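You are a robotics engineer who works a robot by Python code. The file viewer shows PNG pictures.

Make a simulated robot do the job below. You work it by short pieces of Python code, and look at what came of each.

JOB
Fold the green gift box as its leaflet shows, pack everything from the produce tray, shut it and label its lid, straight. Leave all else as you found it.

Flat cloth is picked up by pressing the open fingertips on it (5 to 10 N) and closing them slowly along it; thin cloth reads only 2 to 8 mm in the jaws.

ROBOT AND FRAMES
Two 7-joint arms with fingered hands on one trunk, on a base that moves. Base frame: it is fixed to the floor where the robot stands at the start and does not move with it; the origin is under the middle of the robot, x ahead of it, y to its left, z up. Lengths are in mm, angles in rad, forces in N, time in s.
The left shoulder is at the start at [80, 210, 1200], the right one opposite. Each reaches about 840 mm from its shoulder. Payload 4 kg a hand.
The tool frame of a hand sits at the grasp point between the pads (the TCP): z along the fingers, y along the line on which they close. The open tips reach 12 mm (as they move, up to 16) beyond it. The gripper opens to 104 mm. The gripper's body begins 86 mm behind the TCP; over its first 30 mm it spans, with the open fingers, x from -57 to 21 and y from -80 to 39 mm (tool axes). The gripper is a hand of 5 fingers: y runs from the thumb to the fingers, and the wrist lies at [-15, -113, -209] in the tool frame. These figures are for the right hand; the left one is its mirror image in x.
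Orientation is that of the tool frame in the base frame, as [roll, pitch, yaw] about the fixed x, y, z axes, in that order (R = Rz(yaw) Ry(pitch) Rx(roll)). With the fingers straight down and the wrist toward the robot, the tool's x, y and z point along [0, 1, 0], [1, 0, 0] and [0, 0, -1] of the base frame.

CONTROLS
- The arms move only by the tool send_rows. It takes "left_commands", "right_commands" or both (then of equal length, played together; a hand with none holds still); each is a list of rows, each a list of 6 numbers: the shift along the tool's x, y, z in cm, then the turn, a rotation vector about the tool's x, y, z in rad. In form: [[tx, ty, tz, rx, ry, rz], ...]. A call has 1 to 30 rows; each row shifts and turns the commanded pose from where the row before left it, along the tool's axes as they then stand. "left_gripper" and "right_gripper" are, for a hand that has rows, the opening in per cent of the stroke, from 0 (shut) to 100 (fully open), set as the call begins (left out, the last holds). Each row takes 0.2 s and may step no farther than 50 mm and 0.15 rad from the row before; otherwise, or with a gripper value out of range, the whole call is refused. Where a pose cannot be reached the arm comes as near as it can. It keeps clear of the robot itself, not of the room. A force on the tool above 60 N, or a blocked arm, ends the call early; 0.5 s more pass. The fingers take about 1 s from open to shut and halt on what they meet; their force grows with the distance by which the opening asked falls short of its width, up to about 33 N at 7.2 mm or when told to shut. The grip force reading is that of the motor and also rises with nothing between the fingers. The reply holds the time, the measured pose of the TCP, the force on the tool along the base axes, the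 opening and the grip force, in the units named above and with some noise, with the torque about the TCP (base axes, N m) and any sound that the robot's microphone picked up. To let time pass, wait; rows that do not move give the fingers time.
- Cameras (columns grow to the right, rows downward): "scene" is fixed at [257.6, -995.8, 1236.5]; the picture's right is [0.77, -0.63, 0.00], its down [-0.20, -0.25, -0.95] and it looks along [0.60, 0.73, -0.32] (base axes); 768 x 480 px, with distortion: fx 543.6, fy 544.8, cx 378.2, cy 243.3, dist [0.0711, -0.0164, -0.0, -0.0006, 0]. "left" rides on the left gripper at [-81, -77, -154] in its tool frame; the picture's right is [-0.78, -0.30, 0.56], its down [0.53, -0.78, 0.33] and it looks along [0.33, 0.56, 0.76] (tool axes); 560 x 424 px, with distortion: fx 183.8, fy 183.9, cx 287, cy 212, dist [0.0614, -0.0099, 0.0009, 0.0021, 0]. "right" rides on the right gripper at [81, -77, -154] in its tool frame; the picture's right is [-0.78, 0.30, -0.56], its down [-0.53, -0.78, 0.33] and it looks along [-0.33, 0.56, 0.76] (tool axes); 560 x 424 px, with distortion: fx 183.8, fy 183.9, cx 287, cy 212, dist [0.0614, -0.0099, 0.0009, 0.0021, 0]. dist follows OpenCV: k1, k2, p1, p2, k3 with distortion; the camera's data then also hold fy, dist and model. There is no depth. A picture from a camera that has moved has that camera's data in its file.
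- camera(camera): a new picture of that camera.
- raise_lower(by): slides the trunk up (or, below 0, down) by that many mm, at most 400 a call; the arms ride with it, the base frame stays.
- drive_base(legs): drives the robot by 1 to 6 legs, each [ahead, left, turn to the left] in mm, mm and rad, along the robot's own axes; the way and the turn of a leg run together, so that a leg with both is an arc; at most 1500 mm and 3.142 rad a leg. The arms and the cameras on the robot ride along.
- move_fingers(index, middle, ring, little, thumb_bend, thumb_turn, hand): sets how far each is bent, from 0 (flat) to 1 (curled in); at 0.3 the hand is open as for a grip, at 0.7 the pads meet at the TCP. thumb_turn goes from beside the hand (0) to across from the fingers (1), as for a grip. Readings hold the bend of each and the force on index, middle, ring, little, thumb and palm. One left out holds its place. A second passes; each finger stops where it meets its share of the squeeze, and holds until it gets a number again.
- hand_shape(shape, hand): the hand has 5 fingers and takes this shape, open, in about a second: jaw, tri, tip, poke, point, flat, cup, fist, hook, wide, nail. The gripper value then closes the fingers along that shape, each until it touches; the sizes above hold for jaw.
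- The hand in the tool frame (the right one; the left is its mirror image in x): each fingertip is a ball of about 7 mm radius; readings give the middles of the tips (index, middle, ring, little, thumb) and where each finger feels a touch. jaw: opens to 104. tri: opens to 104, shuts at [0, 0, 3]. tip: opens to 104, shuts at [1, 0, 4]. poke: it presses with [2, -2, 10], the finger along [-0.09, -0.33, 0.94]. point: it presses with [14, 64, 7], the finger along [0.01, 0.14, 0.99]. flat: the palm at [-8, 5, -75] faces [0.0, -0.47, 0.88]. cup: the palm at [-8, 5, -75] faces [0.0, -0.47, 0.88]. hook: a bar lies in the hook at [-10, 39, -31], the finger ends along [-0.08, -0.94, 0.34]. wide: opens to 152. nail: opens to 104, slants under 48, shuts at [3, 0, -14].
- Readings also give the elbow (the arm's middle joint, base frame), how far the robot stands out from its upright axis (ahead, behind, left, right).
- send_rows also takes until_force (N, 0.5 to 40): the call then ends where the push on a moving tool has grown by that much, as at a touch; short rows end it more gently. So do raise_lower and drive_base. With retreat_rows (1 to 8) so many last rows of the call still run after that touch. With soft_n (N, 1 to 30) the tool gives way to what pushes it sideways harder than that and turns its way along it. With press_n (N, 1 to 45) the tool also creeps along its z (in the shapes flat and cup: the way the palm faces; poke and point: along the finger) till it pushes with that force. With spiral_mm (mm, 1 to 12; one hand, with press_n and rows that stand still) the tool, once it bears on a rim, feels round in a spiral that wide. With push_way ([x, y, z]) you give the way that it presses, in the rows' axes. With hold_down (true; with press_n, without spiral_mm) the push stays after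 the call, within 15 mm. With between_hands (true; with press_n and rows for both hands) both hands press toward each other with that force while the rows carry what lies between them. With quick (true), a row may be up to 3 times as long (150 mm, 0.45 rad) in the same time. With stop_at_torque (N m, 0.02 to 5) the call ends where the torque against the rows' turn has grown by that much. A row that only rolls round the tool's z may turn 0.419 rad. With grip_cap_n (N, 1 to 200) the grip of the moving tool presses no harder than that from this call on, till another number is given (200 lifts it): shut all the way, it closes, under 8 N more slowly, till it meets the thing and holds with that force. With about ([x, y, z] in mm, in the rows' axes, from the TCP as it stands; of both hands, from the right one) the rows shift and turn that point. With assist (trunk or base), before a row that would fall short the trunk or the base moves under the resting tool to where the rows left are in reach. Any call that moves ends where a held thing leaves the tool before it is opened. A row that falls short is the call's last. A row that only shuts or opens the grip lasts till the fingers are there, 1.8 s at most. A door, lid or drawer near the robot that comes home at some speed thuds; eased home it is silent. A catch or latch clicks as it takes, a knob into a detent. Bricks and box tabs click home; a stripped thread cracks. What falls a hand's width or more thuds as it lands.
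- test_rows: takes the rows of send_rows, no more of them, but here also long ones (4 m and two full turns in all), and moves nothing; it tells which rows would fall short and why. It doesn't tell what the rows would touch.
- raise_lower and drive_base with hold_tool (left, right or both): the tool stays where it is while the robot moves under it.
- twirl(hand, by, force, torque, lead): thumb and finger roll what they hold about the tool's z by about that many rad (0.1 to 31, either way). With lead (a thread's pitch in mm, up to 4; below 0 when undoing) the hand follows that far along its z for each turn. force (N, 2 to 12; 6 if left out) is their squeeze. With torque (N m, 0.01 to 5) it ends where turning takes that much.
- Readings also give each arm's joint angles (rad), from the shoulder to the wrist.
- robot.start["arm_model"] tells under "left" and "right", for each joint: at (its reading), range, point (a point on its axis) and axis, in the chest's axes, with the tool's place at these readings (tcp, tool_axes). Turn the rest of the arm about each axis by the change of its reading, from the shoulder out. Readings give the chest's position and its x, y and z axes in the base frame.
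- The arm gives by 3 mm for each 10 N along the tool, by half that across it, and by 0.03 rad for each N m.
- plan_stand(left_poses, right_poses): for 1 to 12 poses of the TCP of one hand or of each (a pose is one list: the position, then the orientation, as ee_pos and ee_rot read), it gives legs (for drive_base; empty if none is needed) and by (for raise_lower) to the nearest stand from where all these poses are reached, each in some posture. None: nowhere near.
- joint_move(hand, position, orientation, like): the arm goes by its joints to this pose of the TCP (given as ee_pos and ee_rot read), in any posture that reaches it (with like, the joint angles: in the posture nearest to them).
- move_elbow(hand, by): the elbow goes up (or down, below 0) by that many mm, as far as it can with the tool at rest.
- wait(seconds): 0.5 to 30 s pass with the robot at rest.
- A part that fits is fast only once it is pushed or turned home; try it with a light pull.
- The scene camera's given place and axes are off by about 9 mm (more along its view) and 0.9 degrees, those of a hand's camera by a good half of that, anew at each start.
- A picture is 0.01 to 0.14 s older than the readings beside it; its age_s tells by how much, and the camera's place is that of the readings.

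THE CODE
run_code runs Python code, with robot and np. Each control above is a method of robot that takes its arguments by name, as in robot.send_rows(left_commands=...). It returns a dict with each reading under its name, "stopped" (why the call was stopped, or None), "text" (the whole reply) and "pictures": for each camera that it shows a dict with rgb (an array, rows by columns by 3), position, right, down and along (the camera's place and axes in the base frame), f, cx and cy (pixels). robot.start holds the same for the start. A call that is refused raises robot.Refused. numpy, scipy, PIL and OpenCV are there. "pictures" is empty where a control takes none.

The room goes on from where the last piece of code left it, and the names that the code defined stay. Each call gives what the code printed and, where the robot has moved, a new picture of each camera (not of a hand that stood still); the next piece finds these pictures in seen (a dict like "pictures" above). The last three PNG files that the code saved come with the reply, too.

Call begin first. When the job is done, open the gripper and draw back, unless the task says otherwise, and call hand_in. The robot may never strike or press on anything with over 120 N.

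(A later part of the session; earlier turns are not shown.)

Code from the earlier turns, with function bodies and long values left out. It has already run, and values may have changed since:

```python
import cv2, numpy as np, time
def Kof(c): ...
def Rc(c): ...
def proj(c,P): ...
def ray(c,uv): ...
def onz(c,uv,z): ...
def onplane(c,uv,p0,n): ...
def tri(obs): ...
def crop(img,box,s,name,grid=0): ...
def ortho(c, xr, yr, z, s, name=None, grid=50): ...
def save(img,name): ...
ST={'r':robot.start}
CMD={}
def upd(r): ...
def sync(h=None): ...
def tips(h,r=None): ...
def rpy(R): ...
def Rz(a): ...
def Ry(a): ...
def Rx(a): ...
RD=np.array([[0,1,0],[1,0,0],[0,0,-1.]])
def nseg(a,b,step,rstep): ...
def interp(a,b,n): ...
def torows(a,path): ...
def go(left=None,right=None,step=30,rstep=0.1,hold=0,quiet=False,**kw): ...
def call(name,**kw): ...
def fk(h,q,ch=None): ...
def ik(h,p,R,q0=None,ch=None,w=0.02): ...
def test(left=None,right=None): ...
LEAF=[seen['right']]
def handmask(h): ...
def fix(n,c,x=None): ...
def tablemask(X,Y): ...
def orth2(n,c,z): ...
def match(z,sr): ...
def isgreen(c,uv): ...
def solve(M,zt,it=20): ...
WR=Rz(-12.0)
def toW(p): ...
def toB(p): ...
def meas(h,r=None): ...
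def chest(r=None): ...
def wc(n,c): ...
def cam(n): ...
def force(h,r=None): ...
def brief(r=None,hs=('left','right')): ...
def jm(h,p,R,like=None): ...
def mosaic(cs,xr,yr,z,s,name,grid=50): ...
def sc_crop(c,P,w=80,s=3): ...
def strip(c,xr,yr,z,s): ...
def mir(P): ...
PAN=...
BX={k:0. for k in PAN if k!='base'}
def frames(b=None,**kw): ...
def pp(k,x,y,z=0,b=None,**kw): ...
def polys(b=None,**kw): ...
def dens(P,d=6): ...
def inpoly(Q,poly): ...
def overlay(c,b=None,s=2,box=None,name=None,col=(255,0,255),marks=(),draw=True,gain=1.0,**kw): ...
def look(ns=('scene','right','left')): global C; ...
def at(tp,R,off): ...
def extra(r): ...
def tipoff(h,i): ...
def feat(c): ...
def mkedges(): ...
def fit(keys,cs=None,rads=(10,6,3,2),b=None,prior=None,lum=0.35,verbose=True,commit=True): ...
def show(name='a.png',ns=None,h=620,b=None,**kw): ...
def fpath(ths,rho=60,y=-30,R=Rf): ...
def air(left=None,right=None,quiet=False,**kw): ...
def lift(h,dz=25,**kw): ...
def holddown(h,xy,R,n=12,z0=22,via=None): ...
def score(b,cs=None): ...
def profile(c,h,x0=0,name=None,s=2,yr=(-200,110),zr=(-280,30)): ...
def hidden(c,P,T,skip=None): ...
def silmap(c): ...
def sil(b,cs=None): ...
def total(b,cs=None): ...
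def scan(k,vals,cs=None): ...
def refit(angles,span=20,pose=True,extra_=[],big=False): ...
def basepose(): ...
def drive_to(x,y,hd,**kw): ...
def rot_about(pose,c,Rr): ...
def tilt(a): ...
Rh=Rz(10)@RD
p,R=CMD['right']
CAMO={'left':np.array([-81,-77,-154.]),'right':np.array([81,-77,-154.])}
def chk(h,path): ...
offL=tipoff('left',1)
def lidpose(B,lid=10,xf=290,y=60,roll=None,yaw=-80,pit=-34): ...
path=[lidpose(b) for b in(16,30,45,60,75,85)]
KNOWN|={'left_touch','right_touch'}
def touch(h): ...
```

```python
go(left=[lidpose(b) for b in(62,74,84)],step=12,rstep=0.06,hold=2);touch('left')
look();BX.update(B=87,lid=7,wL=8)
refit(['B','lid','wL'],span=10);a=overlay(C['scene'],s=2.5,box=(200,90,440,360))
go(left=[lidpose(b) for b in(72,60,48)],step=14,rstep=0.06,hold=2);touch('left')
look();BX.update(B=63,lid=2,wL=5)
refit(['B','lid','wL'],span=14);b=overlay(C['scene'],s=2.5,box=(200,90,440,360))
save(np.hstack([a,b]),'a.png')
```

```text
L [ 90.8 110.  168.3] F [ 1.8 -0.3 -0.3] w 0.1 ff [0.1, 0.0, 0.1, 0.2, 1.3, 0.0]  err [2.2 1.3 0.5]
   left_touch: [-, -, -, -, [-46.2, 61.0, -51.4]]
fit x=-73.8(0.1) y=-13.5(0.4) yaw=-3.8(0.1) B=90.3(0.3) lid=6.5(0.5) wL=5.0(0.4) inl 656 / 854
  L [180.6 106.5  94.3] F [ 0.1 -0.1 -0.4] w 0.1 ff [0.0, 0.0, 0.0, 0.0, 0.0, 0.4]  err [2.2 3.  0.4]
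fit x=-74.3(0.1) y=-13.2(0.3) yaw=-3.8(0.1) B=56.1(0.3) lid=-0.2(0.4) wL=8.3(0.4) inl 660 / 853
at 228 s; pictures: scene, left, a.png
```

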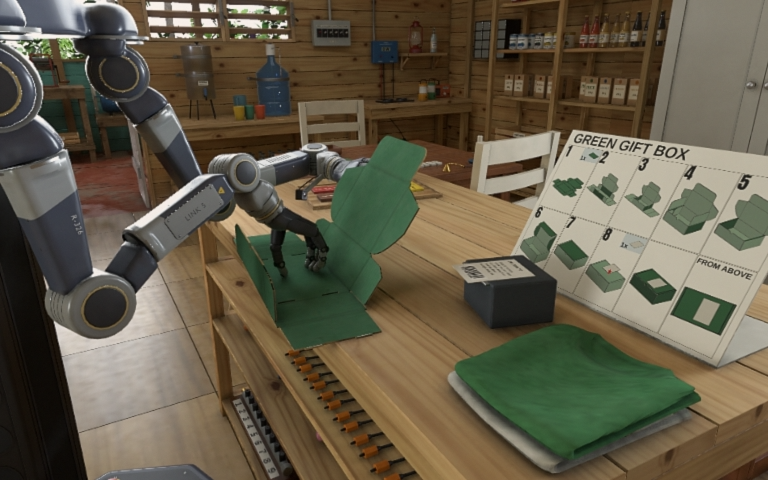

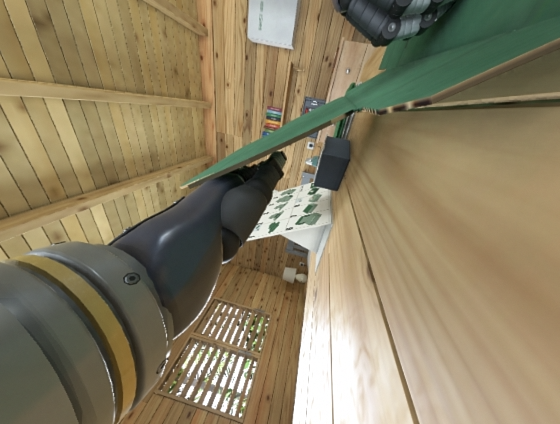

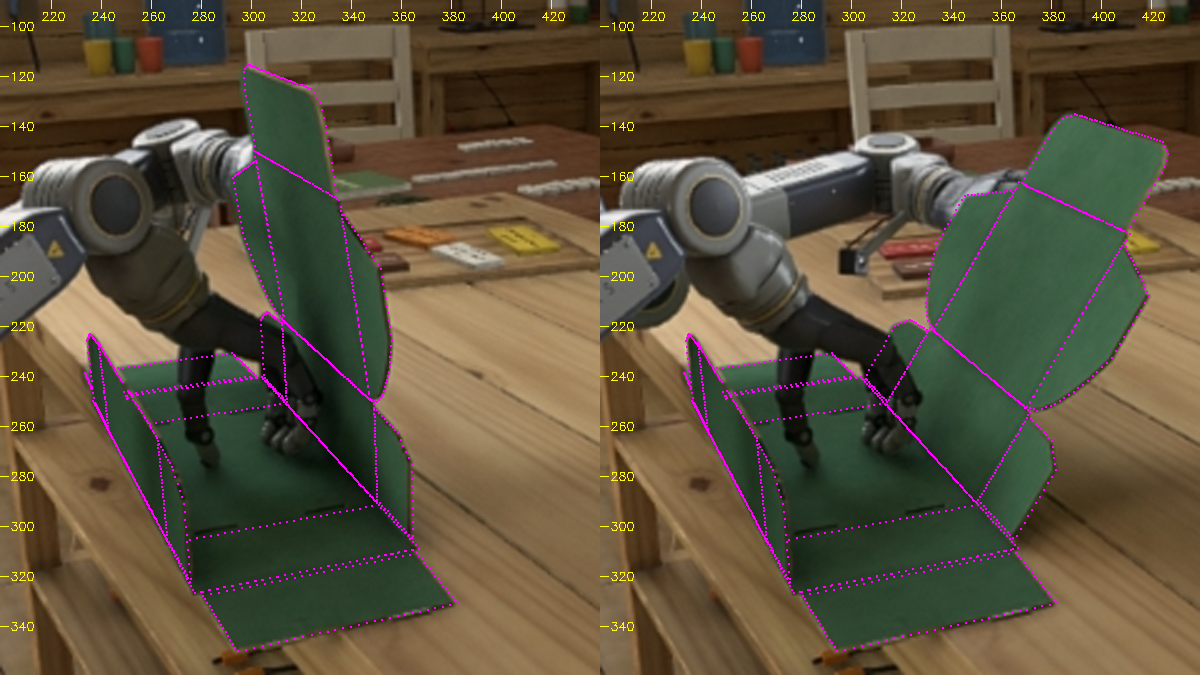

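```python
lib7=r'''
def two(a,b,l1,l2,side):
    d=np.linalg.norm(b-a);u=(b-a)/d
    if d>=l1+l2: return a+u*d*l1/(l1+l2)
    x=(d*d+l1*l1-l2*l2)/(2*d);n=side(u);n=n-u*(n@u);n/=np.linalg.norm(n)
    return a+u*x+n*np.sqrt(max(0,l1*l1-x*x))
def hand_sph(h,ft=None):
    ft=np.array(ST['r'][h+'_fingertips'] if ft is None else ft,float)
    if h=='left': ft=ft*[-1,1,1]
    S=[]
    def seg(n,a,b,r1,r2,k):
        a=np.array(a,float);b=np.array(b,float)
        for t in np.linspace(0,1,k): S.append((n,a+(b-a)*t,r1+(r2-r1)*t))
    MCP=np.array([(8,23,-76),(-11,28,-77),(-29,25,-75),(-45,16,-70.)]);LL=[(43,48),(46,51),(44,50),(35,42)]
    for i,n in enumerate(['index','middle','ring','little']):
        j=two(MCP[i],ft[i],*LL[i],lambda u:np.array([0,u[2],-u[1]]))
        seg(n,MCP[i],j,11.5,9.5,4);seg(n,j,ft[i]+(j-ft[i])*0.25,9.5,8.5,3);S.append((n+'_tip',ft[i],8))
        seg('palm',MCP[i],(MCP[i][0]*.7-5,-42,-110),12,19,5)
    b=np.array([2,-32,-95.]);j=two(b,ft[4],56,48,lambda u:np.array([0.2,-u[2],u[1]]))
    seg('thumb',b,j,17,10,5);seg('thumb',j,ft[4]+(j-ft[4])*.25,10,9,3);S.append(('thumb_tip',ft[4],8.5))
    seg('flange',(-15,-62,-135),(-15,-90,-175),33,36,3);S.append(('wrist',np.array([-15,-113,-209.]),44))
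    S.append(('cam',np.array([84,-82,-161.]),22));seg('cam',(70,-82,-161),(15,-80,-160),8,8,4)
    P=np.array([s[1] for s in S])
    if h=='left': P=P*[-1,1,1]
    return [s[0] for s in S],P,np.array([s[2] for s in S])
def pdist(Q,poly):
    poly=np.array(poly,float);d=np.full(len(Q),1e9)
    for a,b in zip(poly,np.roll(poly,-1,0)):
        t=np.clip((Q[:,:2]-a)@(b-a)/((b-a)@(b-a)),0,1);d=np.minimum(d,np.linalg.norm(Q[:,:2]-a-t[:,None]*(b-a),axis=1))
    d[inpoly(Q,poly)]=0
    return np.hypot(d,Q[:,2])
OBST={}
def clear(h,pose,ft=None,lim=8,skip=(),b=None,pr=True,**kw):
    N,P,r=hand_sph(h,ft);W=P@pose[1].T+pose[0];T=frames(b,**kw);out=[]
    for k in PAN:
        if k in skip: continue
        d=pdist((W-T[k][1])@T[k][0],PAN[k][3])-r-1.5;seen_=set()
        for j in np.argsort(d)[:25]:
            g=N[j]
            if d[j]<lim and g not in seen_ and len(seen_)<3: seen_.add(g);out.append('%s:%s %.0f'%(k,g,d[j]))
    edge=-111.5-0.038*W[:,1];d=np.hypot(np.maximum(W[:,2],0),np.maximum(edge-W[:,0],0))-r;j=np.argmin(d)
    if d[j]<lim and 'table' not in skip: out.append('table:%s %.0f'%(N[j],d[j]))
    for k,(c,R,hs) in OBST.items():
        d=np.linalg.norm(np.maximum(np.abs((W-c)@R)-hs,0),axis=1)-r;j=np.argmin(d)
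        if d[j]<lim+12 and k not in skip: out.append('%s:%s %.0f'%(k,N[j],d[j]))
    if pr: print('  ',np.round(pose[0]),{k:round(v) for k,v in kw.items()},'; '.join(out))
    return out
def hh(pl,pr_,fl=None,fr=None):
    N1,P1,r1=hand_sph('left',fl);N2,P2,r2=hand_sph('right',fr)
    D=np.linalg.norm((P1@pl[1].T+pl[0])[:,None]-(P2@pr_[1].T+pr_[0])[None],axis=2)-r1[:,None]-r2[None]
    i,j=np.unravel_index(D.argmin(),D.shape);return N1[i],N2[j],round(D[i,j])
def drawhand(im,c,h,box,s):
    N,P,r=hand_sph(h);p,R=meas(h);W=P@R.T+p
    for w,rr,uv in zip(W,r,proj(c,W)):
        u,v=(uv-box[:2]+.5)*s;cv2.circle(im,(int(u),int(v)),int(rr*c['f']/((w-c['position'])@c['along'])*s),(0,255,255),1)
    return im
'''
open('lib7.py','w').write(lib7);exec(lib7)
box=np.array((200,120,420,320));im=overlay(C['scene'],s=4,box=tuple(box),draw=False)
save(drawhand(drawhand(im,C['scene'],'right',box,4),C['scene'],'left',box,4),'a.png')
# dispenser and leaflet
cr=wc('right',LEAF[0]);cs=C['scene']
for n,a,b in[('lab FL',(104.5,299.5),(450.8,264.5)),('lab FR',(171.3,349),(466.8,282.3)),('lab BR',(241.8,259.8),(534.5,275.5)),('lab BL',(201.6,223),(515.3,258.5)),('disp BL',(203.5,204.3),(523,255)),('disp BR',(259.5,256.8),(556.5,279.5)),('leaf bl',(149.8,168),(508,258)),('leaf top2',(288,60),(604,150.3)),('leaf mid',(278,163.5),(607,226))]:
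    print(n,tri([(cr,a),(cs,b)]))
```

```text
lab FL (array([ 127.01, -265.17,   74.67]), [0.6, 0.6])
lab FR (array([ 108.03, -338.31,   73.97]), [1.0, 1.0])
lab BR (array([ 218.68, -367.07,   74.68]), [0.8, 0.8])
lab BL (array([ 239.75, -293.89,   74.49]), [0.8, 0.8])
disp BL (array([ 269.09, -280.65,   71.48]), [0.4, 0.4])
disp BR (array([ 238.85, -392.9 ,   72.91]), [0.4, 0.4])
leaf bl (array([ 312.48, -185.38,   24.13]), [5.1, 5.1])
leaf top2 (array([ 458.75, -261.04,  237.42]), [0.2, 0.2])
leaf mid (array([ 396.59, -342.7 ,  123.94]), [0.6, 0.6])
at 228 s; pictures: a.png
```

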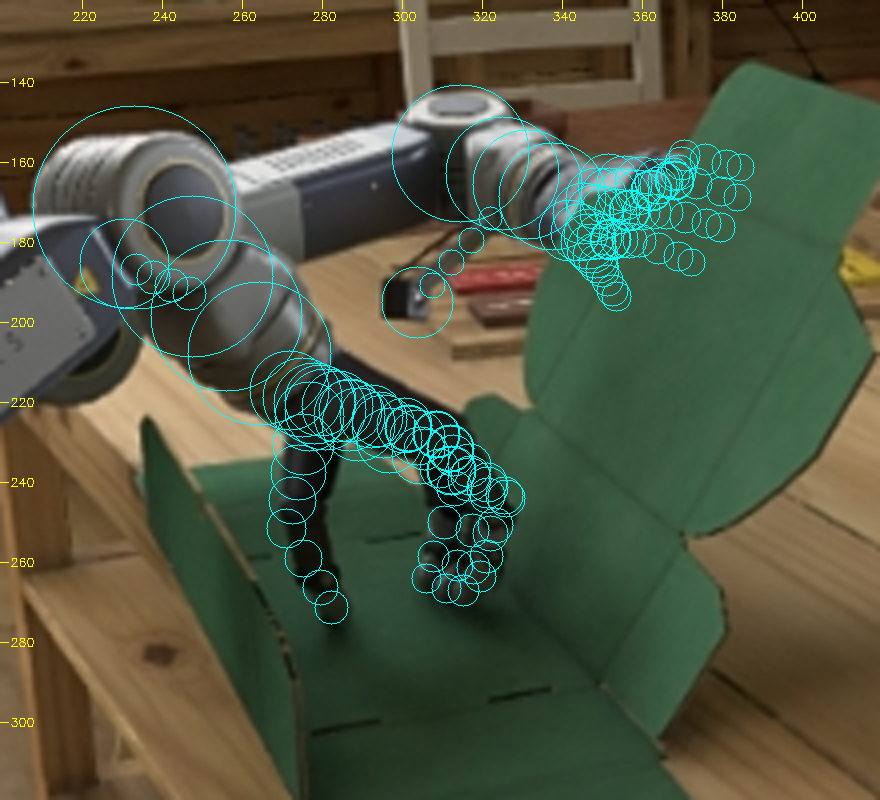

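```python
src=open('lib7.py').read().replace("(MCP[i][0]*.7-5,-42,-110),12,19,5)","(MCP[i][0]*.7-5,-42,-112),12,23,5)");open('lib7.py','w').write(src);exec(src)
OBST['disp']=(np.array([198,-322,37.]),Rz(-15),np.array([58,58,38.]))
OBST['label']=(np.array([173,-316,74.5]),Rz(-14.6),np.array([58,39,1.]))
OBST['leaf']=(np.array([410,-410,150.]),Rz(2)@Ry(29),np.array([3,235,175.]))
OBST['cloth']=(np.array([55,-610,20.]),Rz(0),np.array([140,115,22.]))
SHUT=[[6.4,7.6,3.8],[-10.5,7,4.1],[-28.3,8.5,.3],[-42.7,9.7,-12.4],[0,-8,3]]
b0=dict(BX,x=-35,y=-10,yaw=0,B=126,lid=2,wL=2)
for yw in(0,30,60,90):
  for lean in(0,12,24):
    best=None
    for x in range(-55,0,5):
        R=Ry(-lean)@Rz(yw)@RD;pose=(pp('base',x,0,13,b=b0),R)
        N,P,r=hand_sph('right',SHUT);W=P@R.T+pose[0];T=frames(b0)
        d=min((pdist((W-T[k][1])@T[k][0],PAN[k][3])-r-1.5).min() for k in('F','B','lid','wL','wR','T','eFR','eBR'))
        if best is None or d>best[0]: best=(round(d,1),x)
    print(yw,lean,best)
```

```text
0 0 (np.float64(-1.1), -35)
0 12 (np.float64(-0.9), -20)
0 24 (np.float64(-4.0), -55)
30 0 (np.float64(-9.4), -55)
30 12 (np.float64(-4.4), -25)
30 24 (np.float64(-5.8), -55)
60 0 (np.float64(-25.3), -5)
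60 12 (np.float64(-8.5), -55)
60 24 (np.float64(-6.9), -50)
90 0 (np.float64(-19.7), -10)
90 12 (np.float64(-23.7), -5)
90 24 (np.float64(-12.2), -55)
at 228 s; pictures: none, as the robot has not moved
```

```python
p,R=CMD['left']
nrm=frames()['lid'][0][:,2]
go(left=[(p-nrm*22,R),(p-nrm*22+[0,130,10],R)],quiet=True)
Rl0=Rz(-80)@Ry(-10)@RD
air(left=at((120,215,110),Rl0,offL))
lift('right',20)
R9=Rz(75)@RD@Rx(-1)
pose=(pp('base',-10,-5,22),R9)
JAW=[[5.9,58.3,3],[-10.8,59.3,4.6],[-27.8,59.2,.4],[-42.7,57.4,-19],[-.5,-59,2.2]]
look();BX['B']=53;refit(['B','lid','wL','F'],span=8)
clear('right',pose,JAW,lim=15);test(right=pose)
```

```text
L [ 92.4 314.7  73.5] F [0.2 0.2 0. ] w 0.1 ff [0.0, 0.0, 0.0, 0.1, 0.1, 0.0]  err [0.6 2.4 1.4]
fit x=-74.8(0.2) y=-12.9(0.2) yaw=-3.7(0.0) B=50.6(0.3) lid=-2.3(0.5) wL=5.0(0.6) F=87.4(0.1) inl 767 / 907
   [-85. -17.  24.] {} base:thumb_tip 9; base:middle_tip 9; base:index_tip 11; table:thumb_tip 12
TEST every row is in reach
right fingertips at the last pose, as now bent (base frame): [[733.0, -82.0, 839.0], [748.0, -89.0, 839.0], [763.0, -97.0, 843.0], [777.0, -102.0, 855.0], [712.0, -135.0, 839.0]]
at 235 s; pictures: scene, right, left
```

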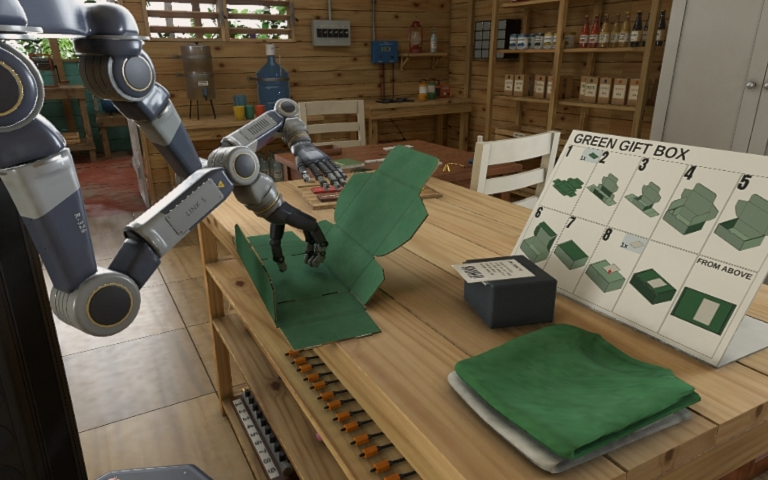

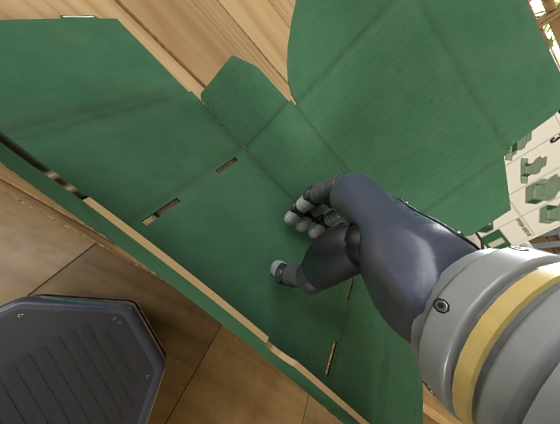

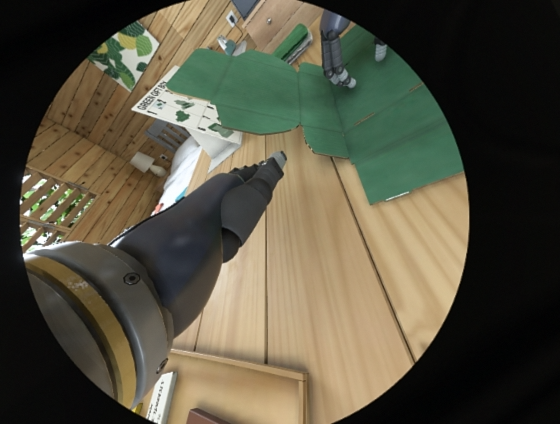

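```python
call('wait',seconds=1)
c1=robot.camera(camera='left')['pictures']['left'];print({k:v for k,v in c1.items() if k!='rgb'})
p,R=meas('left');print('cam in tool',(toW(c1['position'])-p)@R, (c1['along']@WR)@R)
a=sc_crop(cam('scene'),p+R@CAMO['left'],50,4.24)
save(np.hstack([c1['rgb'],a[:424]]),'a.png');brief();print(ST['r']['left_joint angles'])
```

```text
{'position': array([ 887.5,  285.1, 1029.2]), 'right': array([-0.77,  0.21, -0.6 ]), 'down': array([ 0.56,  0.69, -0.47]), 'along': array([ 0.31, -0.69, -0.65]), 'f': 183.8, 'cx': 287.0, 'cy': 212.0, 'fy': 183.9, 'dist': array([ 0.06, -0.01,  0.  ,  0.  ,  0.  ]), 'model': 'radial', 'age_s': 0.032}
cam in tool [ -82.72  -77.8  -153.65] [0.33 0.56 0.76]
  L [ 92.4 314.4  73.2] F [ 0. -0. -0.] w 0.1 ff [0.1, 0.1, 0.0, 0.0, 0.0, 0.0]  err [0.6 2.  1.1]
  R [-64.3  -5.3  26.6] F [0.  0.2 0.1] w 41.6 ff [0.0, 0.0, 0.0, 0.1, 0.0, 0.0]  err [0.1 0.  0. ]
[0.991, 0.7, -0.161, 1.225, 1.0, -1.997, -1.487]
at 236 s; pictures: scene, a.png
```

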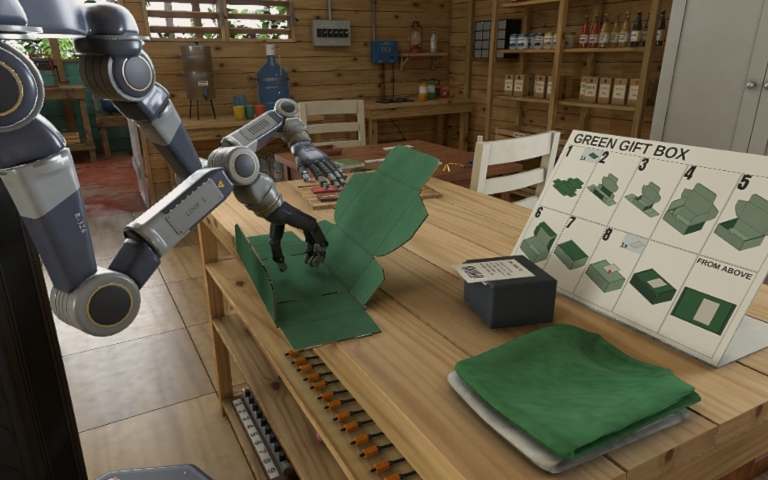

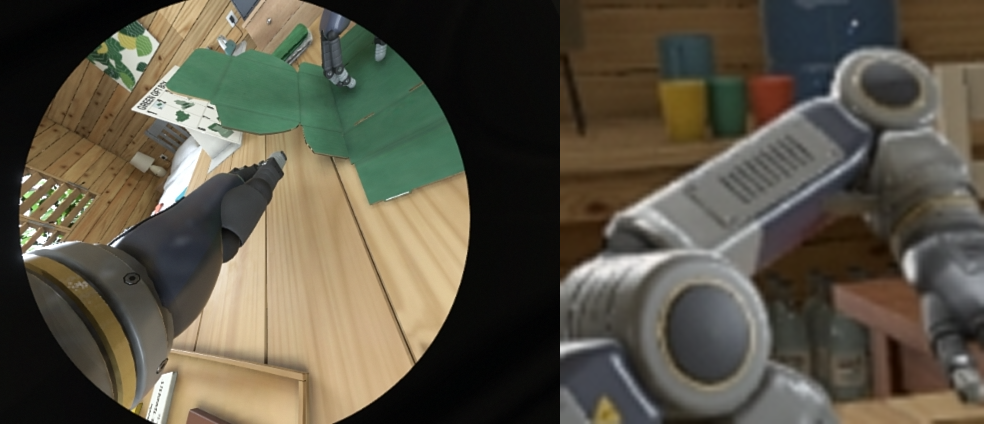

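```python
air(left=at((120,215,90),Rz(-70)@Ry(-22)@RD,offL))
air(right=[(pp('base',0,-5,45),Rh),(pp('base',-8,-5,40),R9)])
go(right=CMD['right'],hold=4,right_gripper=100,quiet=True)
c=pp('base',-8,-5,0)
holddown('right',c[:2],R9,7)
p,R=CMD['right'];ctr=np.array([BX['x'],BX['y'],0])
p2,R2=rot_about((p,R),ctr,Rz(6));p2=p2+[23,5,0]
go(right=(p2,R2),step=4,rstep=0.02,press_n=7)
lift('right',22)
look();BX.update(x=-53,y=-9,yaw=0);refit(['B','lid','F'],span=6,big=True);show(ns=['scene'])
```

```text
L [ 78.6 296.4  32.6] F [-0.1  0.3 -0.2] w 0.1 ff [0.0, 0.1, 0.0, 0.1, 0.0, 0.1]  err [-0.2 -0.1  0.6]
  R [-83.2 -16.8  41.6] F [0.  0.3 0.3] w 41.6 ff [0.0, 0.0, 0.1, 0.0, 0.0, 0.1]  err [-0.1  0.6  0.1]
   >> STOP:stopped in row 5 (right hand): the force on the tool changed by as much as was asked; the commanded pose now l
  R [-82.4 -18.7  14. ] F [-0.6 -0.7  5.8] w 97.2 ff [0.0, 4.8, 0.0, 0.1, 1.6, 0.0]  err [0. 0. 0.]
  R [-58.6 -14.   13.8] F [-2.8 -0.2  7.1] w 93.4 ff [0.0, 4.8, 0.0, 0.0, 2.4, 0.0]  err [0. 0. 0.]
fit x=-72.4(0.1) y=-11.2(0.3) yaw=-3.9(0.0) B=50.7(0.3) lid=-2.7(0.5) F=91.3(0.1) inl 756 / 976
at 253 s; pictures: scene, right, left, a.png
```

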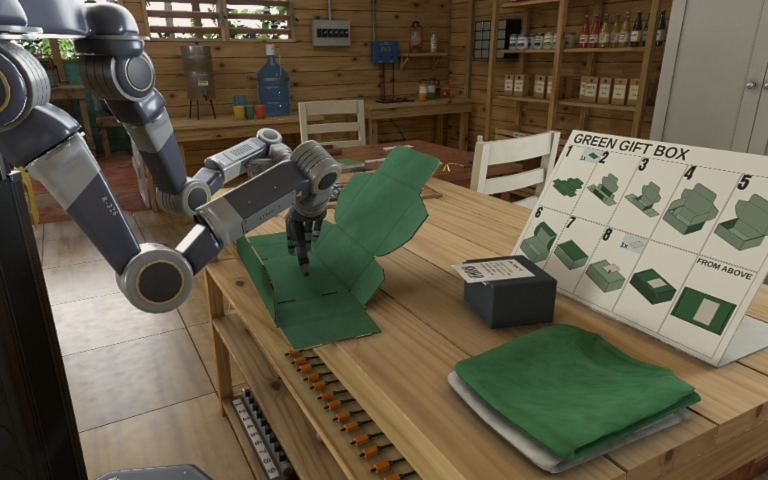

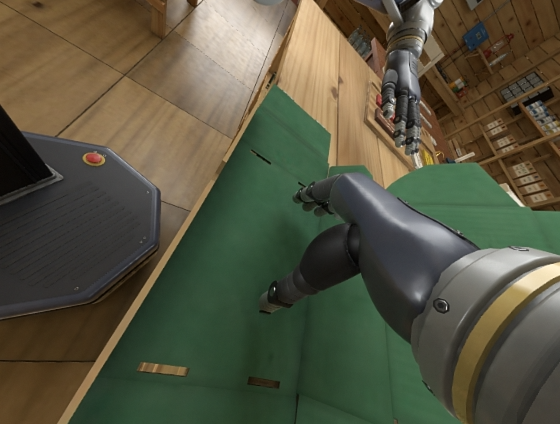

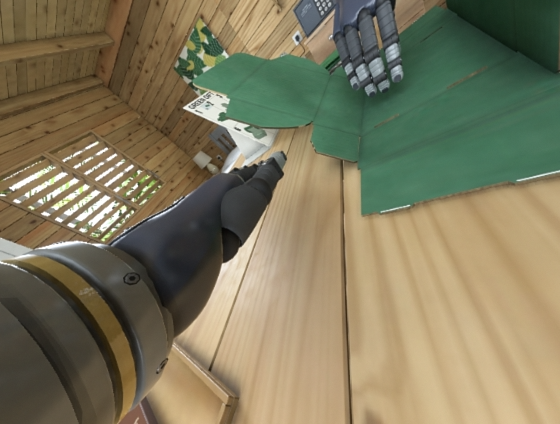

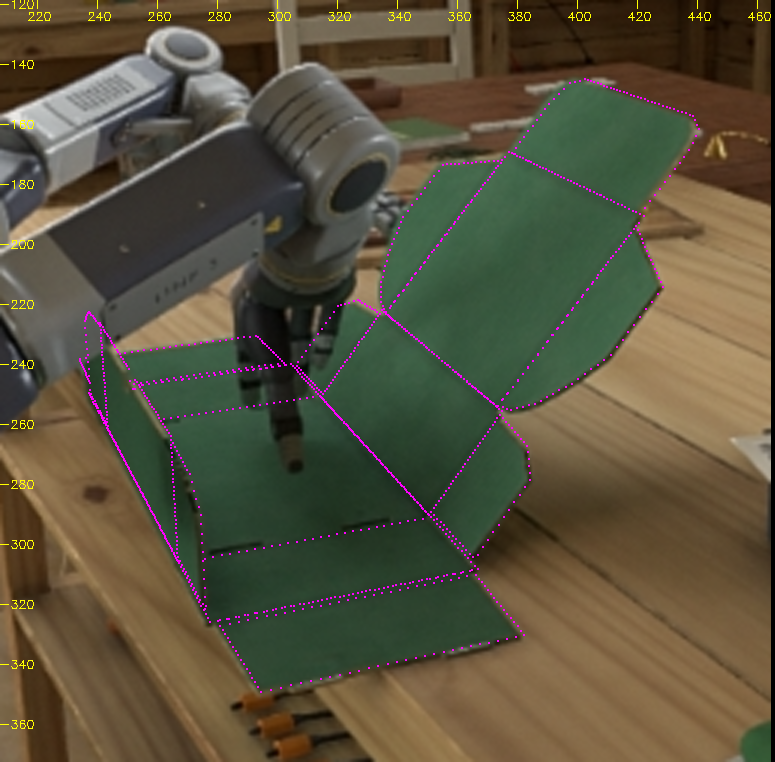

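```python
go(right=CMD['right'],hold=3,right_gripper=50,quiet=True)
g=pp('F',-77.5-48,-88)
air(right=[(pp('base',-8,-5,115),R9),(g+[10,0,65],RD)])
air(right=(g+[12,0,0],RD),step=20)
th=tips('right')[4];print(th, pp('F',-77.5-48,-88))
gap=g[0]-1.5-8-th[0]
go(right=(g+[12+gap+27,0,0],RD),step=6,hold=1)
go(right=[(g+[12+27,0,0],RD),(g+[12+27,0,70],RD)],quiet=True)
look();BX.update(x=-55,y=-9,yaw=0);refit(['B','lid','F'],span=6,big=True);show(ns=['scene'])
```

```text
R [-145.   -93.9  115.7] F [-0.3 -0.1 -0.3] w 51.3 ff [0.0, 0.0, 0.0, 0.0, 0.1, 0.0]  err [-0.4 -0.2  1.2]
  R [-141.5  -93.1   49.8] F [-0.3 -0.2 -0.5] w 51.1 ff [0.0, 0.0, 0.0, 0.0, 0.1, 0.0]  err [1.1 0.7 0.3]
[-175.25  -93.51   46.62] [-154.67  -93.75   49.49]
  R [-101.8  -93.8   48.1] F [-0.1 -0.1  0. ] w 52.3 ff [0.0, 0.1, 0.1, 0.0, 0.3, 0.0]  err [ 2.8 -0.1 -1.4]
fit x=-52.3(0.1) y=-11.7(0.3) yaw=0.6(0.1) B=48.2(0.3) lid=-1.9(0.5) F=92.9(0.2) inl 910 / 1061
at 264 s; pictures: scene, right, a.png
```

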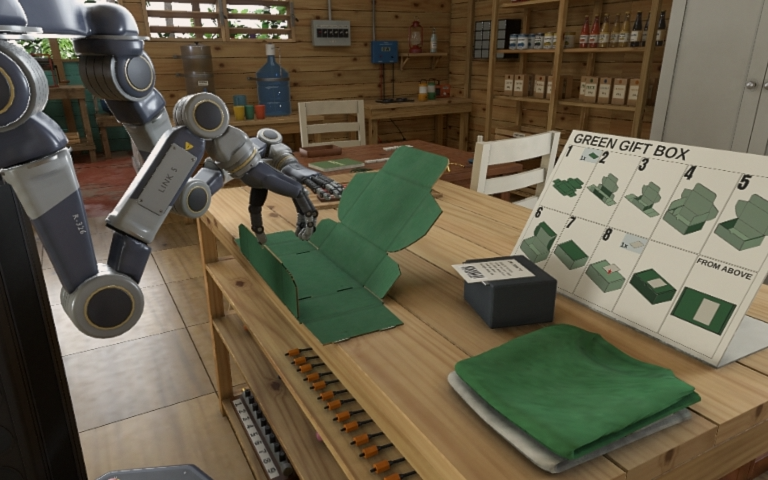

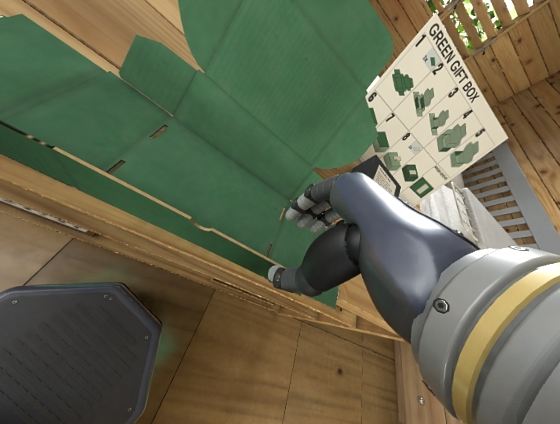

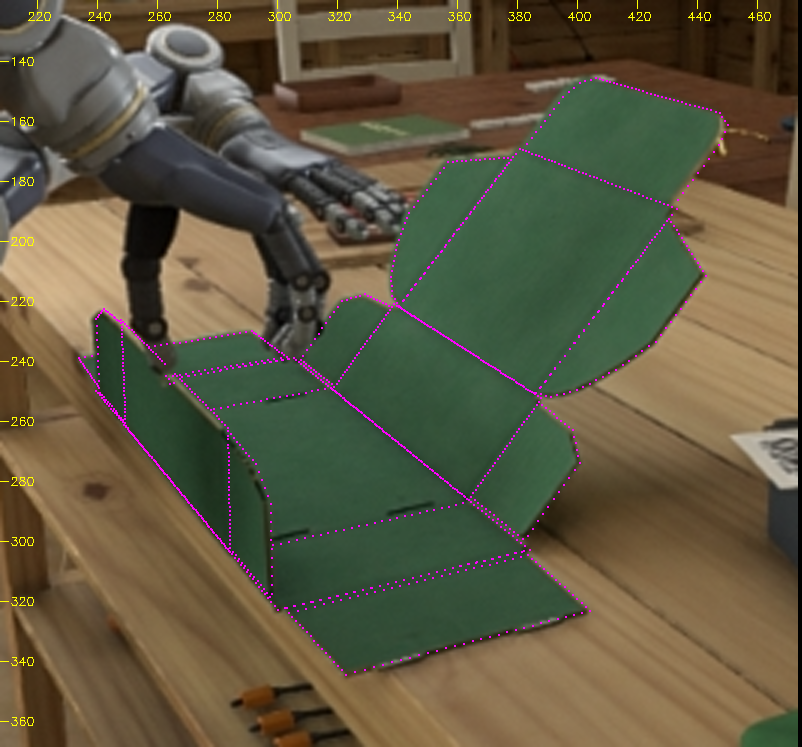

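```python
offT=tipoff('left',4);print(ST['r']['left_fingertips'])
def lidpose2(B,lid=6,xf=245,y=72,yaw=-84,pit=-30):
    roll=min(0.8*(B+lid)-10,62)
    R=Rz(BX['yaw'])@Ry(-roll)@Rz(yaw)@Ry(pit)@RD
    return at(pp('lid',xf,y,-10,B=B,lid=lid),R,offT)
Rh=Rz(BX['yaw'])@Ry(-12)@RD
hold=(pp('base',-21,10,12),Rh)
pre=[lidpose2(36,lid=-2,y=200),lidpose2(36,lid=-2)]
Bs=(48,62,76,90,102,112,120,125)
path=[lidpose2(b) for b in Bs]
for p in pre: clear('left',p,lim=12)
for b,p in zip(Bs,path): clear('left',p,B=b,lid=6,lim=6)
clear('right',hold,SHUT,B=125,lid=6)
chk('left',pre+path[::2]+path[-1:]);t=test(left=pre+path,right=[(hold[0]+[0,0,100],Rh),hold])
```

```text
[[-11.5, 93.9, -22.0], [10.9, 105.8, -19.8], [32.5, 97.6, -23.9], [54.5, 76.1, -36.0], [-41.1, 56.0, -47.0]]
   [222. 220.  35.] {} 
   [224.  92.  35.] {} 
   [207.  92.  89.] {'B': 48, 'lid': 6} lid:index -1; lid:thumb_tip -0; lid:thumb 1; wL:palm -3; wL:index -1; wL:middle 3; T:ring 5
   [179.  92. 127.] {'B': 62, 'lid': 6} lid:thumb_tip 0; lid:index 0; lid:thumb 1; wL:palm -2; wL:index 1; wL:thumb 4
   [144.  92. 157.] {'B': 76, 'lid': 6} lid:thumb_tip 0; lid:thumb 1; lid:index 2; wL:palm -0; wL:index 2; wL:thumb 4
   [103.  91. 171.] {'B': 90, 'lid': 6} lid:thumb_tip 0; lid:thumb 2; lid:index 6; wL:palm 3; wL:thumb 5
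   [ 68.  91. 168.] {'B': 102, 'lid': 6} lid:thumb_tip 0; lid:thumb 2
   [ 40.  90. 159.] {'B': 112, 'lid': 6} lid:thumb_tip 0; lid:thumb 2
   [ 19.  90. 149.] {'B': 120, 'lid': 6} lid:thumb_tip -0; lid:thumb 3
   [  7.  90. 141.] {'B': 125, 'lid': 6} lid:thumb_tip 0; lid:thumb 3
   [-73.  -2.  14.] {'B': 125, 'lid': 6} base:thumb_tip -3; base:middle_tip -0; base:index_tip 0; F:thumb -8; F:palm 7; lid:palm -1; lid:middle -0; lid:ring 3; table:thumb_tip 0
tcp [222. 220.  35.] cam [102. 354.  97.] wrist [177. 423. 152.] elbow [-105.  325.  183.] q [ 0.8  0.9 -0.1  0.5  1.3 -1.6 -2.1] 
tcp [224.  92.  35.] cam [103. 226.  97.] wrist [179. 295. 152.] elbow [-121.  270.  153.] q [ 0.5  0.8 -0.1  0.7  1.3 -1.4 -1.9] 
tcp [207.  92.  89.] cam [ 73. 225. 116.] wrist [131. 295. 190.] elbow [-161.  267.  124.] q [ 0.5  0.6 -0.1  1.1  1.3 -1.4 -2. ] 
tcp [144.  92. 157.] cam [ 10. 225. 132.] wrist [ 35. 294. 222.] elbow [-233.  257.   92.] q [ 0.6  0.3 -0.   1.6  1.4 -1.4 -2.1] 
tcp [ 68.  91. 168.] cam [-62. 224. 128.] wrist [-47. 293. 220.] elbow [-308.  242.   80.] q [ 0.6  0.1 -0.   1.9  1.4 -1.4 -2.2] 
tcp [ 19.  90. 149.] cam [-111.  223.  109.] wrist [-96. 292. 202.] elbow [-365.  228.   85.] q [ 0.6 -0.1 -0.   2.   1.4 -1.4 -2.3] 
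tcp [  7.  90. 141.] cam [-123.  223.  101.] wrist [-108.  292.  194.] elbow [-381.  224.   88.] q [ 0.6 -0.2  0.   2.   1.4 -1.4 -2.3] 
TEST every row is in reach
left fingertips at the last pose, as now bent (base frame): [[764.0, -80.0, 989.0], [769.0, -90.0, 1012.0], [782.0, -81.0, 1029.0], [796.0, -57.0, 1046.0], [754.0, -36.0, 960.0]]
right fingertips at the last pose, as now bent (base frame): [[774.0, -97.0, 834.0], [771.0, -113.0, 834.0], [768.0, -130.0, 837.0], [764.0, -144.0, 850.0], [709.0, -90.0, 821.0]]
at 264 s; pictures: scene
```

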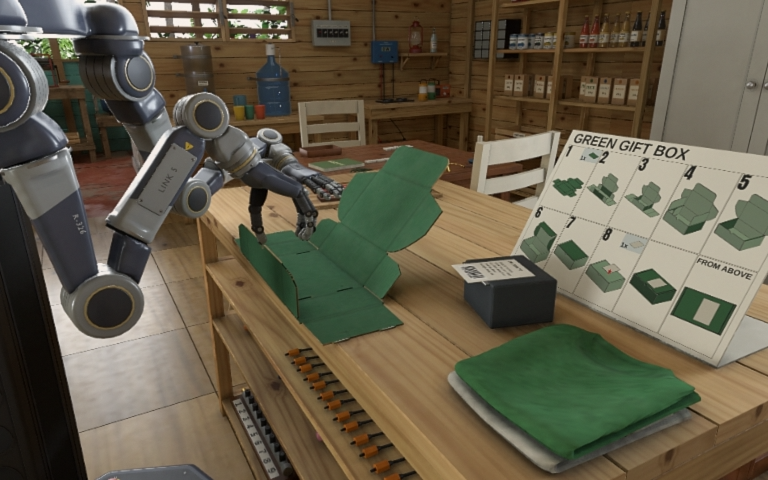

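```python
Rh=Rz(BX['yaw'])@Ry(-9)@RD
go(right=CMD['right'],hold=6,right_gripper=0,grip_cap_n=15,quiet=True)
c=pp('base',-21,12,0)
holddown('right',c[:2],Rh,18,via=[(c+[5,0,115],Rh),(c+[5,0,40],Rh)]);print(tips('right'))
air(left=pre)
go(left=[lidpose2(b) for b in(48,62,76,90,102,112)],step=14,rstep=0.06,hold=2);touch('left')
look();BX.update(B=112,lid=6,wL=2)
refit(['B','lid','F'],span=10);show(ns=['scene']);brief();touch('right')
```

```text
>> STOP:stopped in row 5 (right hand): the force on the tool changed by as much as was asked; the commanded pose now l
  R [-71.3  -0.8  15.9] F [-5.5 -1.  14.3] w 0.0 ff [0.0, 0.0, 0.0, 0.0, 30.7, 0.0]  err [0. 0. 0.]
[[-66.99   4.04  12.91]
 [-66.36  -9.76  12.72]
 [-66.73 -28.88  17.1 ]
 [-66.43 -44.33  29.12]
 [-73.34  -3.07  15.03]]
  L [223.7  92.9  35. ] F [ 0.  -0.   0.1] w 0.1 ff [0.0, 0.0, 0.0, 0.0, 0.1, 0.0]  err [-0.2  0.5  0.2]
  L [ 40.8  91.8 161.8] F [0.8 0.2 0.3] w 0.1 ff [0.1, 0.0, 0.0, 0.0, 1.2, 0.0]  err [0.4 1.4 2.7]
   left_touch: [-, -, -, -, [-48.8, 55.5, -52.1]]
fit x=-51.5(0.1) y=-11.3(0.3) yaw=0.7(0.0) B=112.6(0.2) lid=4.8(0.3) F=91.2(0.1) inl 643 / 812
  L [ 40.8  91.8 161.8] F [0.8 0.2 0.3] w 0.1 ff [0.1, 0.0, 0.0, 0.0, 1.2, 0.0]  err [0.4 1.4 2.7]
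  R [-71.1  -0.8  15.7] F [-5.7  0.1 16.2] w 0.0 ff [0.0, 0.1, 0.0, 0.1, 29.4, 0.0]  err [ 0.2  0.  -0.2]
   right_touch: [-, -, -, -, [0.3, -2.2, 6.4]]
at 282 s; pictures: scene, right, left, a.png
```

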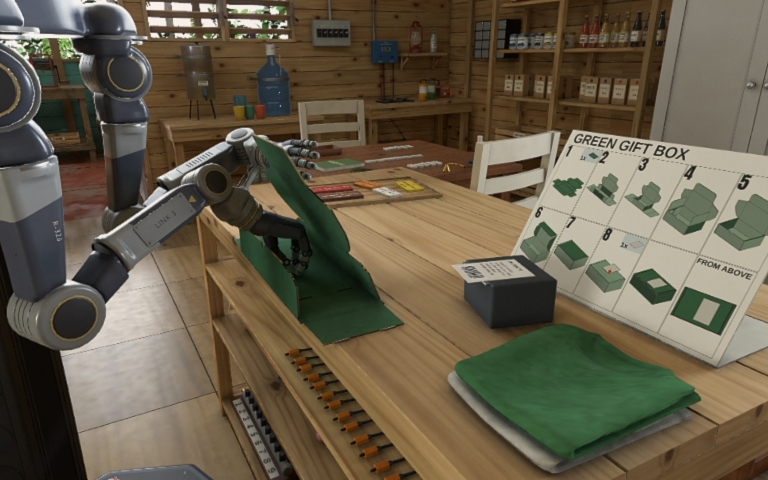

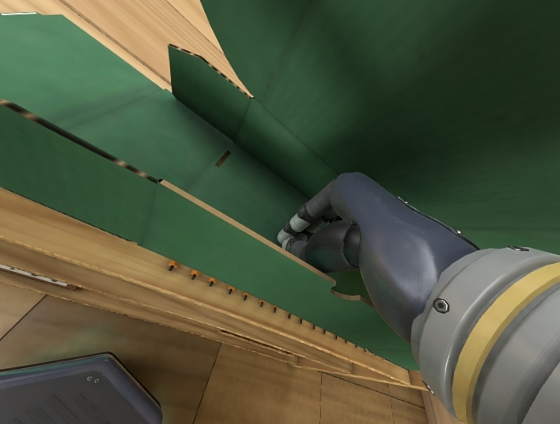

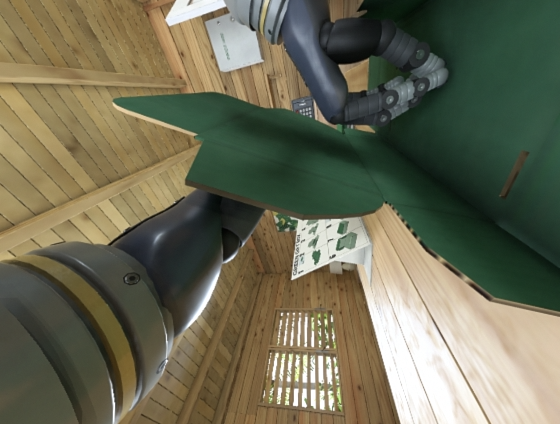

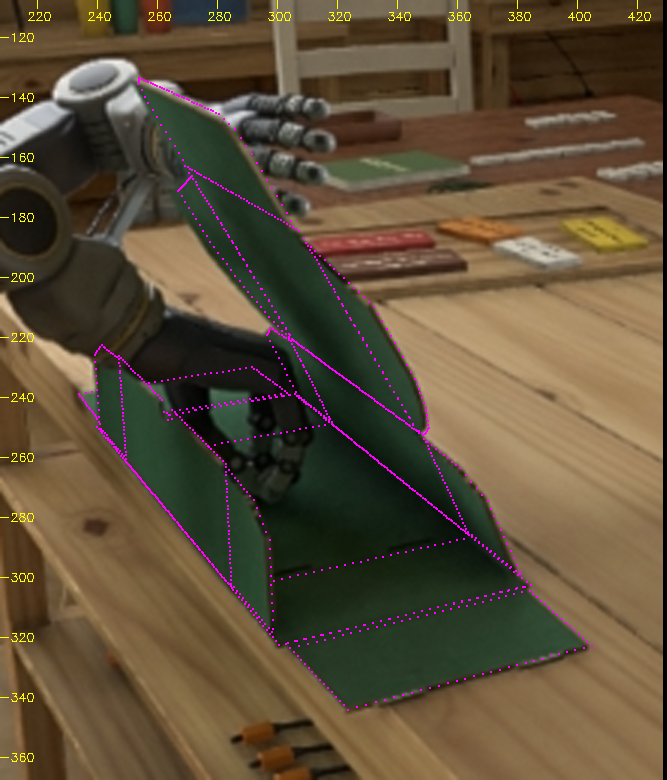

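```python
go(left=[lidpose2(b,lid=5) for b in(118,123,127)],step=6,rstep=0.06,hold=3);touch('left')
look();BX.update(B=126,lid=5)
refit(['B','lid'],span=8,pose=False);brief();a=overlay(C['scene'],s=2.5,box=(200,90,440,360))
go(left=[lidpose2(b,lid=0) for b in(120,108,96,84,76)],step=10,rstep=0.06,hold=5);touch('left')
look();BX.update(B=90,lid=0)
refit(['B','lid','F'],span=14);b=overlay(C['scene'],s=2.5,box=(200,90,440,360))
save(np.hstack([a,b]),'a.png')
```

```text
L [  5.1  92.2 140.5] F [6.7 1.2 2.8] w 0.1 ff [0.0, 0.1, 0.0, 0.0, 7.2, 0.1]  err [1.1 1.6 1.9]
   left_touch: [-, -, -, -, [-44.5, 57.2, -50.7]]
fit B=120.1(0.2) lid=14.1(0.3) inl 805 / 1038
  L [  5.1  92.2 140.5] F [6.7 1.2 2.8] w 0.1 ff [0.0, 0.1, 0.0, 0.0, 7.2, 0.1]  err [1.1 1.6 1.9]
  R [-71.5  -0.6  15.4] F [-9.8 -1.4 17.2] w 0.0 ff [0.0, 9.1, 0.0, 0.0, 34.9, 0.8]  err [-0.3  0.3 -0.5]
  L [151.   93.9 150.2] F [-0.  -0.1  0.2] w 0.1 ff [0.1, 0.1, 0.1, 0.1, 0.0, 0.0]  err [-1.5  1.6  2.4]
fit x=-50.9(0.1) y=-12.2(0.3) yaw=0.7(0.0) B=87.8(0.2) lid=-0.2(0.3) F=91.1(0.2) inl 769 / 931
at 289 s; pictures: scene, left, a.png
```

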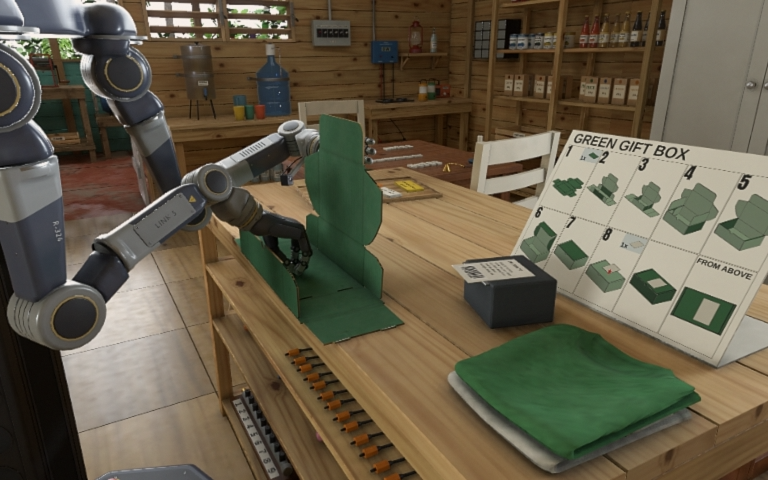

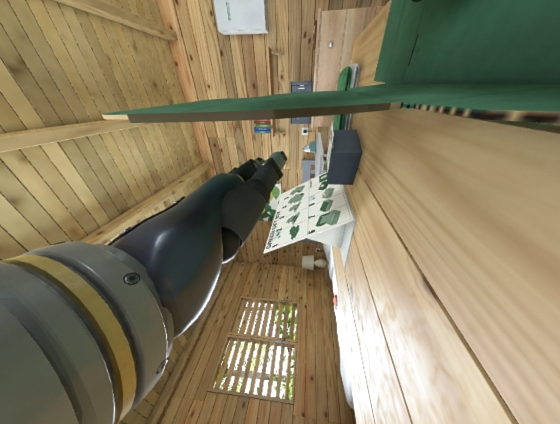

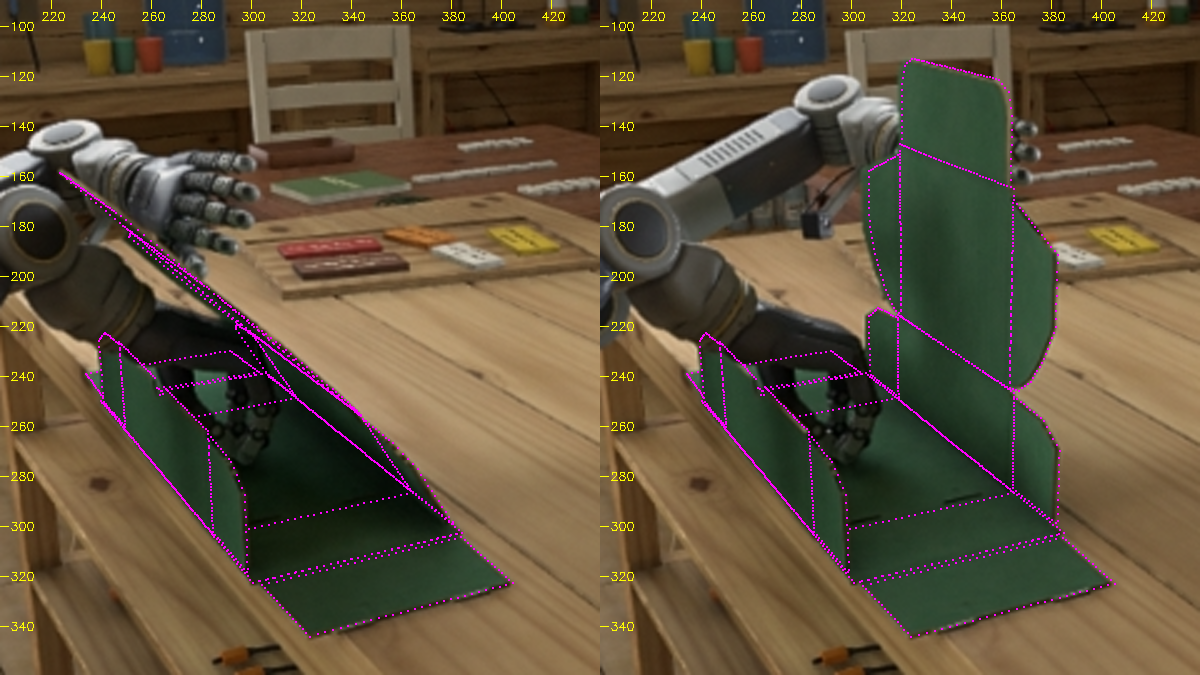

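```python
lift('right',14)
Rh=Rz(BX['yaw'])@Ry(-11)@RD
c=pp('base',-28,12,0)
holddown('right',c[:2],Rh,15,z0=21)
go(left=[lidpose2(b,lid=4) for b in(86,98,110,118)],step=12,rstep=0.06,quiet=True)
for b in(121,124,126):
    r=go(left=lidpose2(b,lid=5),step=5,hold=2)
    if r['left_finger forces'][4]>2.2: break
look();BX.update(B=b,lid=5)
refit(['B','lid','F'],span=8,pose=False)
go(left=[lidpose2(b,lid=0) for b in(118,108,96,84,76)],step=10,rstep=0.06,hold=5)
look();BX.update(B=90,lid=0)
refit(['B','lid','F'],span=8)
```

```text
>> STOP:stopped in row 4 (right hand): the force on the tool changed by as much as was asked; the commanded pose now l
  R [-78.4   1.   15.5] F [-4.5 -0.8 11.8] w 0.0 ff [0.0, 0.0, 0.0, 0.0, 28.3, 0.1]  err [0. 0. 0.]
  L [ 18.   89.8 149.4] F [0.5 0.  1. ] w 0.1 ff [0.0, 0.0, 0.0, 0.0, 0.7, 0.0]  err [-1.3 -0.   1.2]
  L [ 10.  91. 145.] F [ 1.  -0.   0.3] w 0.1 ff [0.1, 0.0, 0.0, 0.0, 1.1, 0.1]  err [-1.9  1.2  1.4]
  L [  5.7  90.5 141.2] F [1.2 0.2 0.6] w 0.1 ff [0.1, 0.0, 0.0, 0.0, 1.4, 0.0]  err [-1.3  0.8  0.9]
fit B=126.1(0.2) lid=6.0(0.3) F=90.0(0.2) inl 761 / 910
  L [151.4  92.8 150.5] F [-0.1 -0.   0.1] w 0.1 ff [0.0, 0.0, 0.1, 0.1, 0.1, 0.0]  err [-1.6  1.4  2.7]
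fit x=-51.7(0.1) y=-11.3(0.3) yaw=0.8(0.0) B=97.2(0.1) lid=1.2(0.2) F=85.5(0.6) inl 854 / 1028
at 305 s; pictures: scene, right
```

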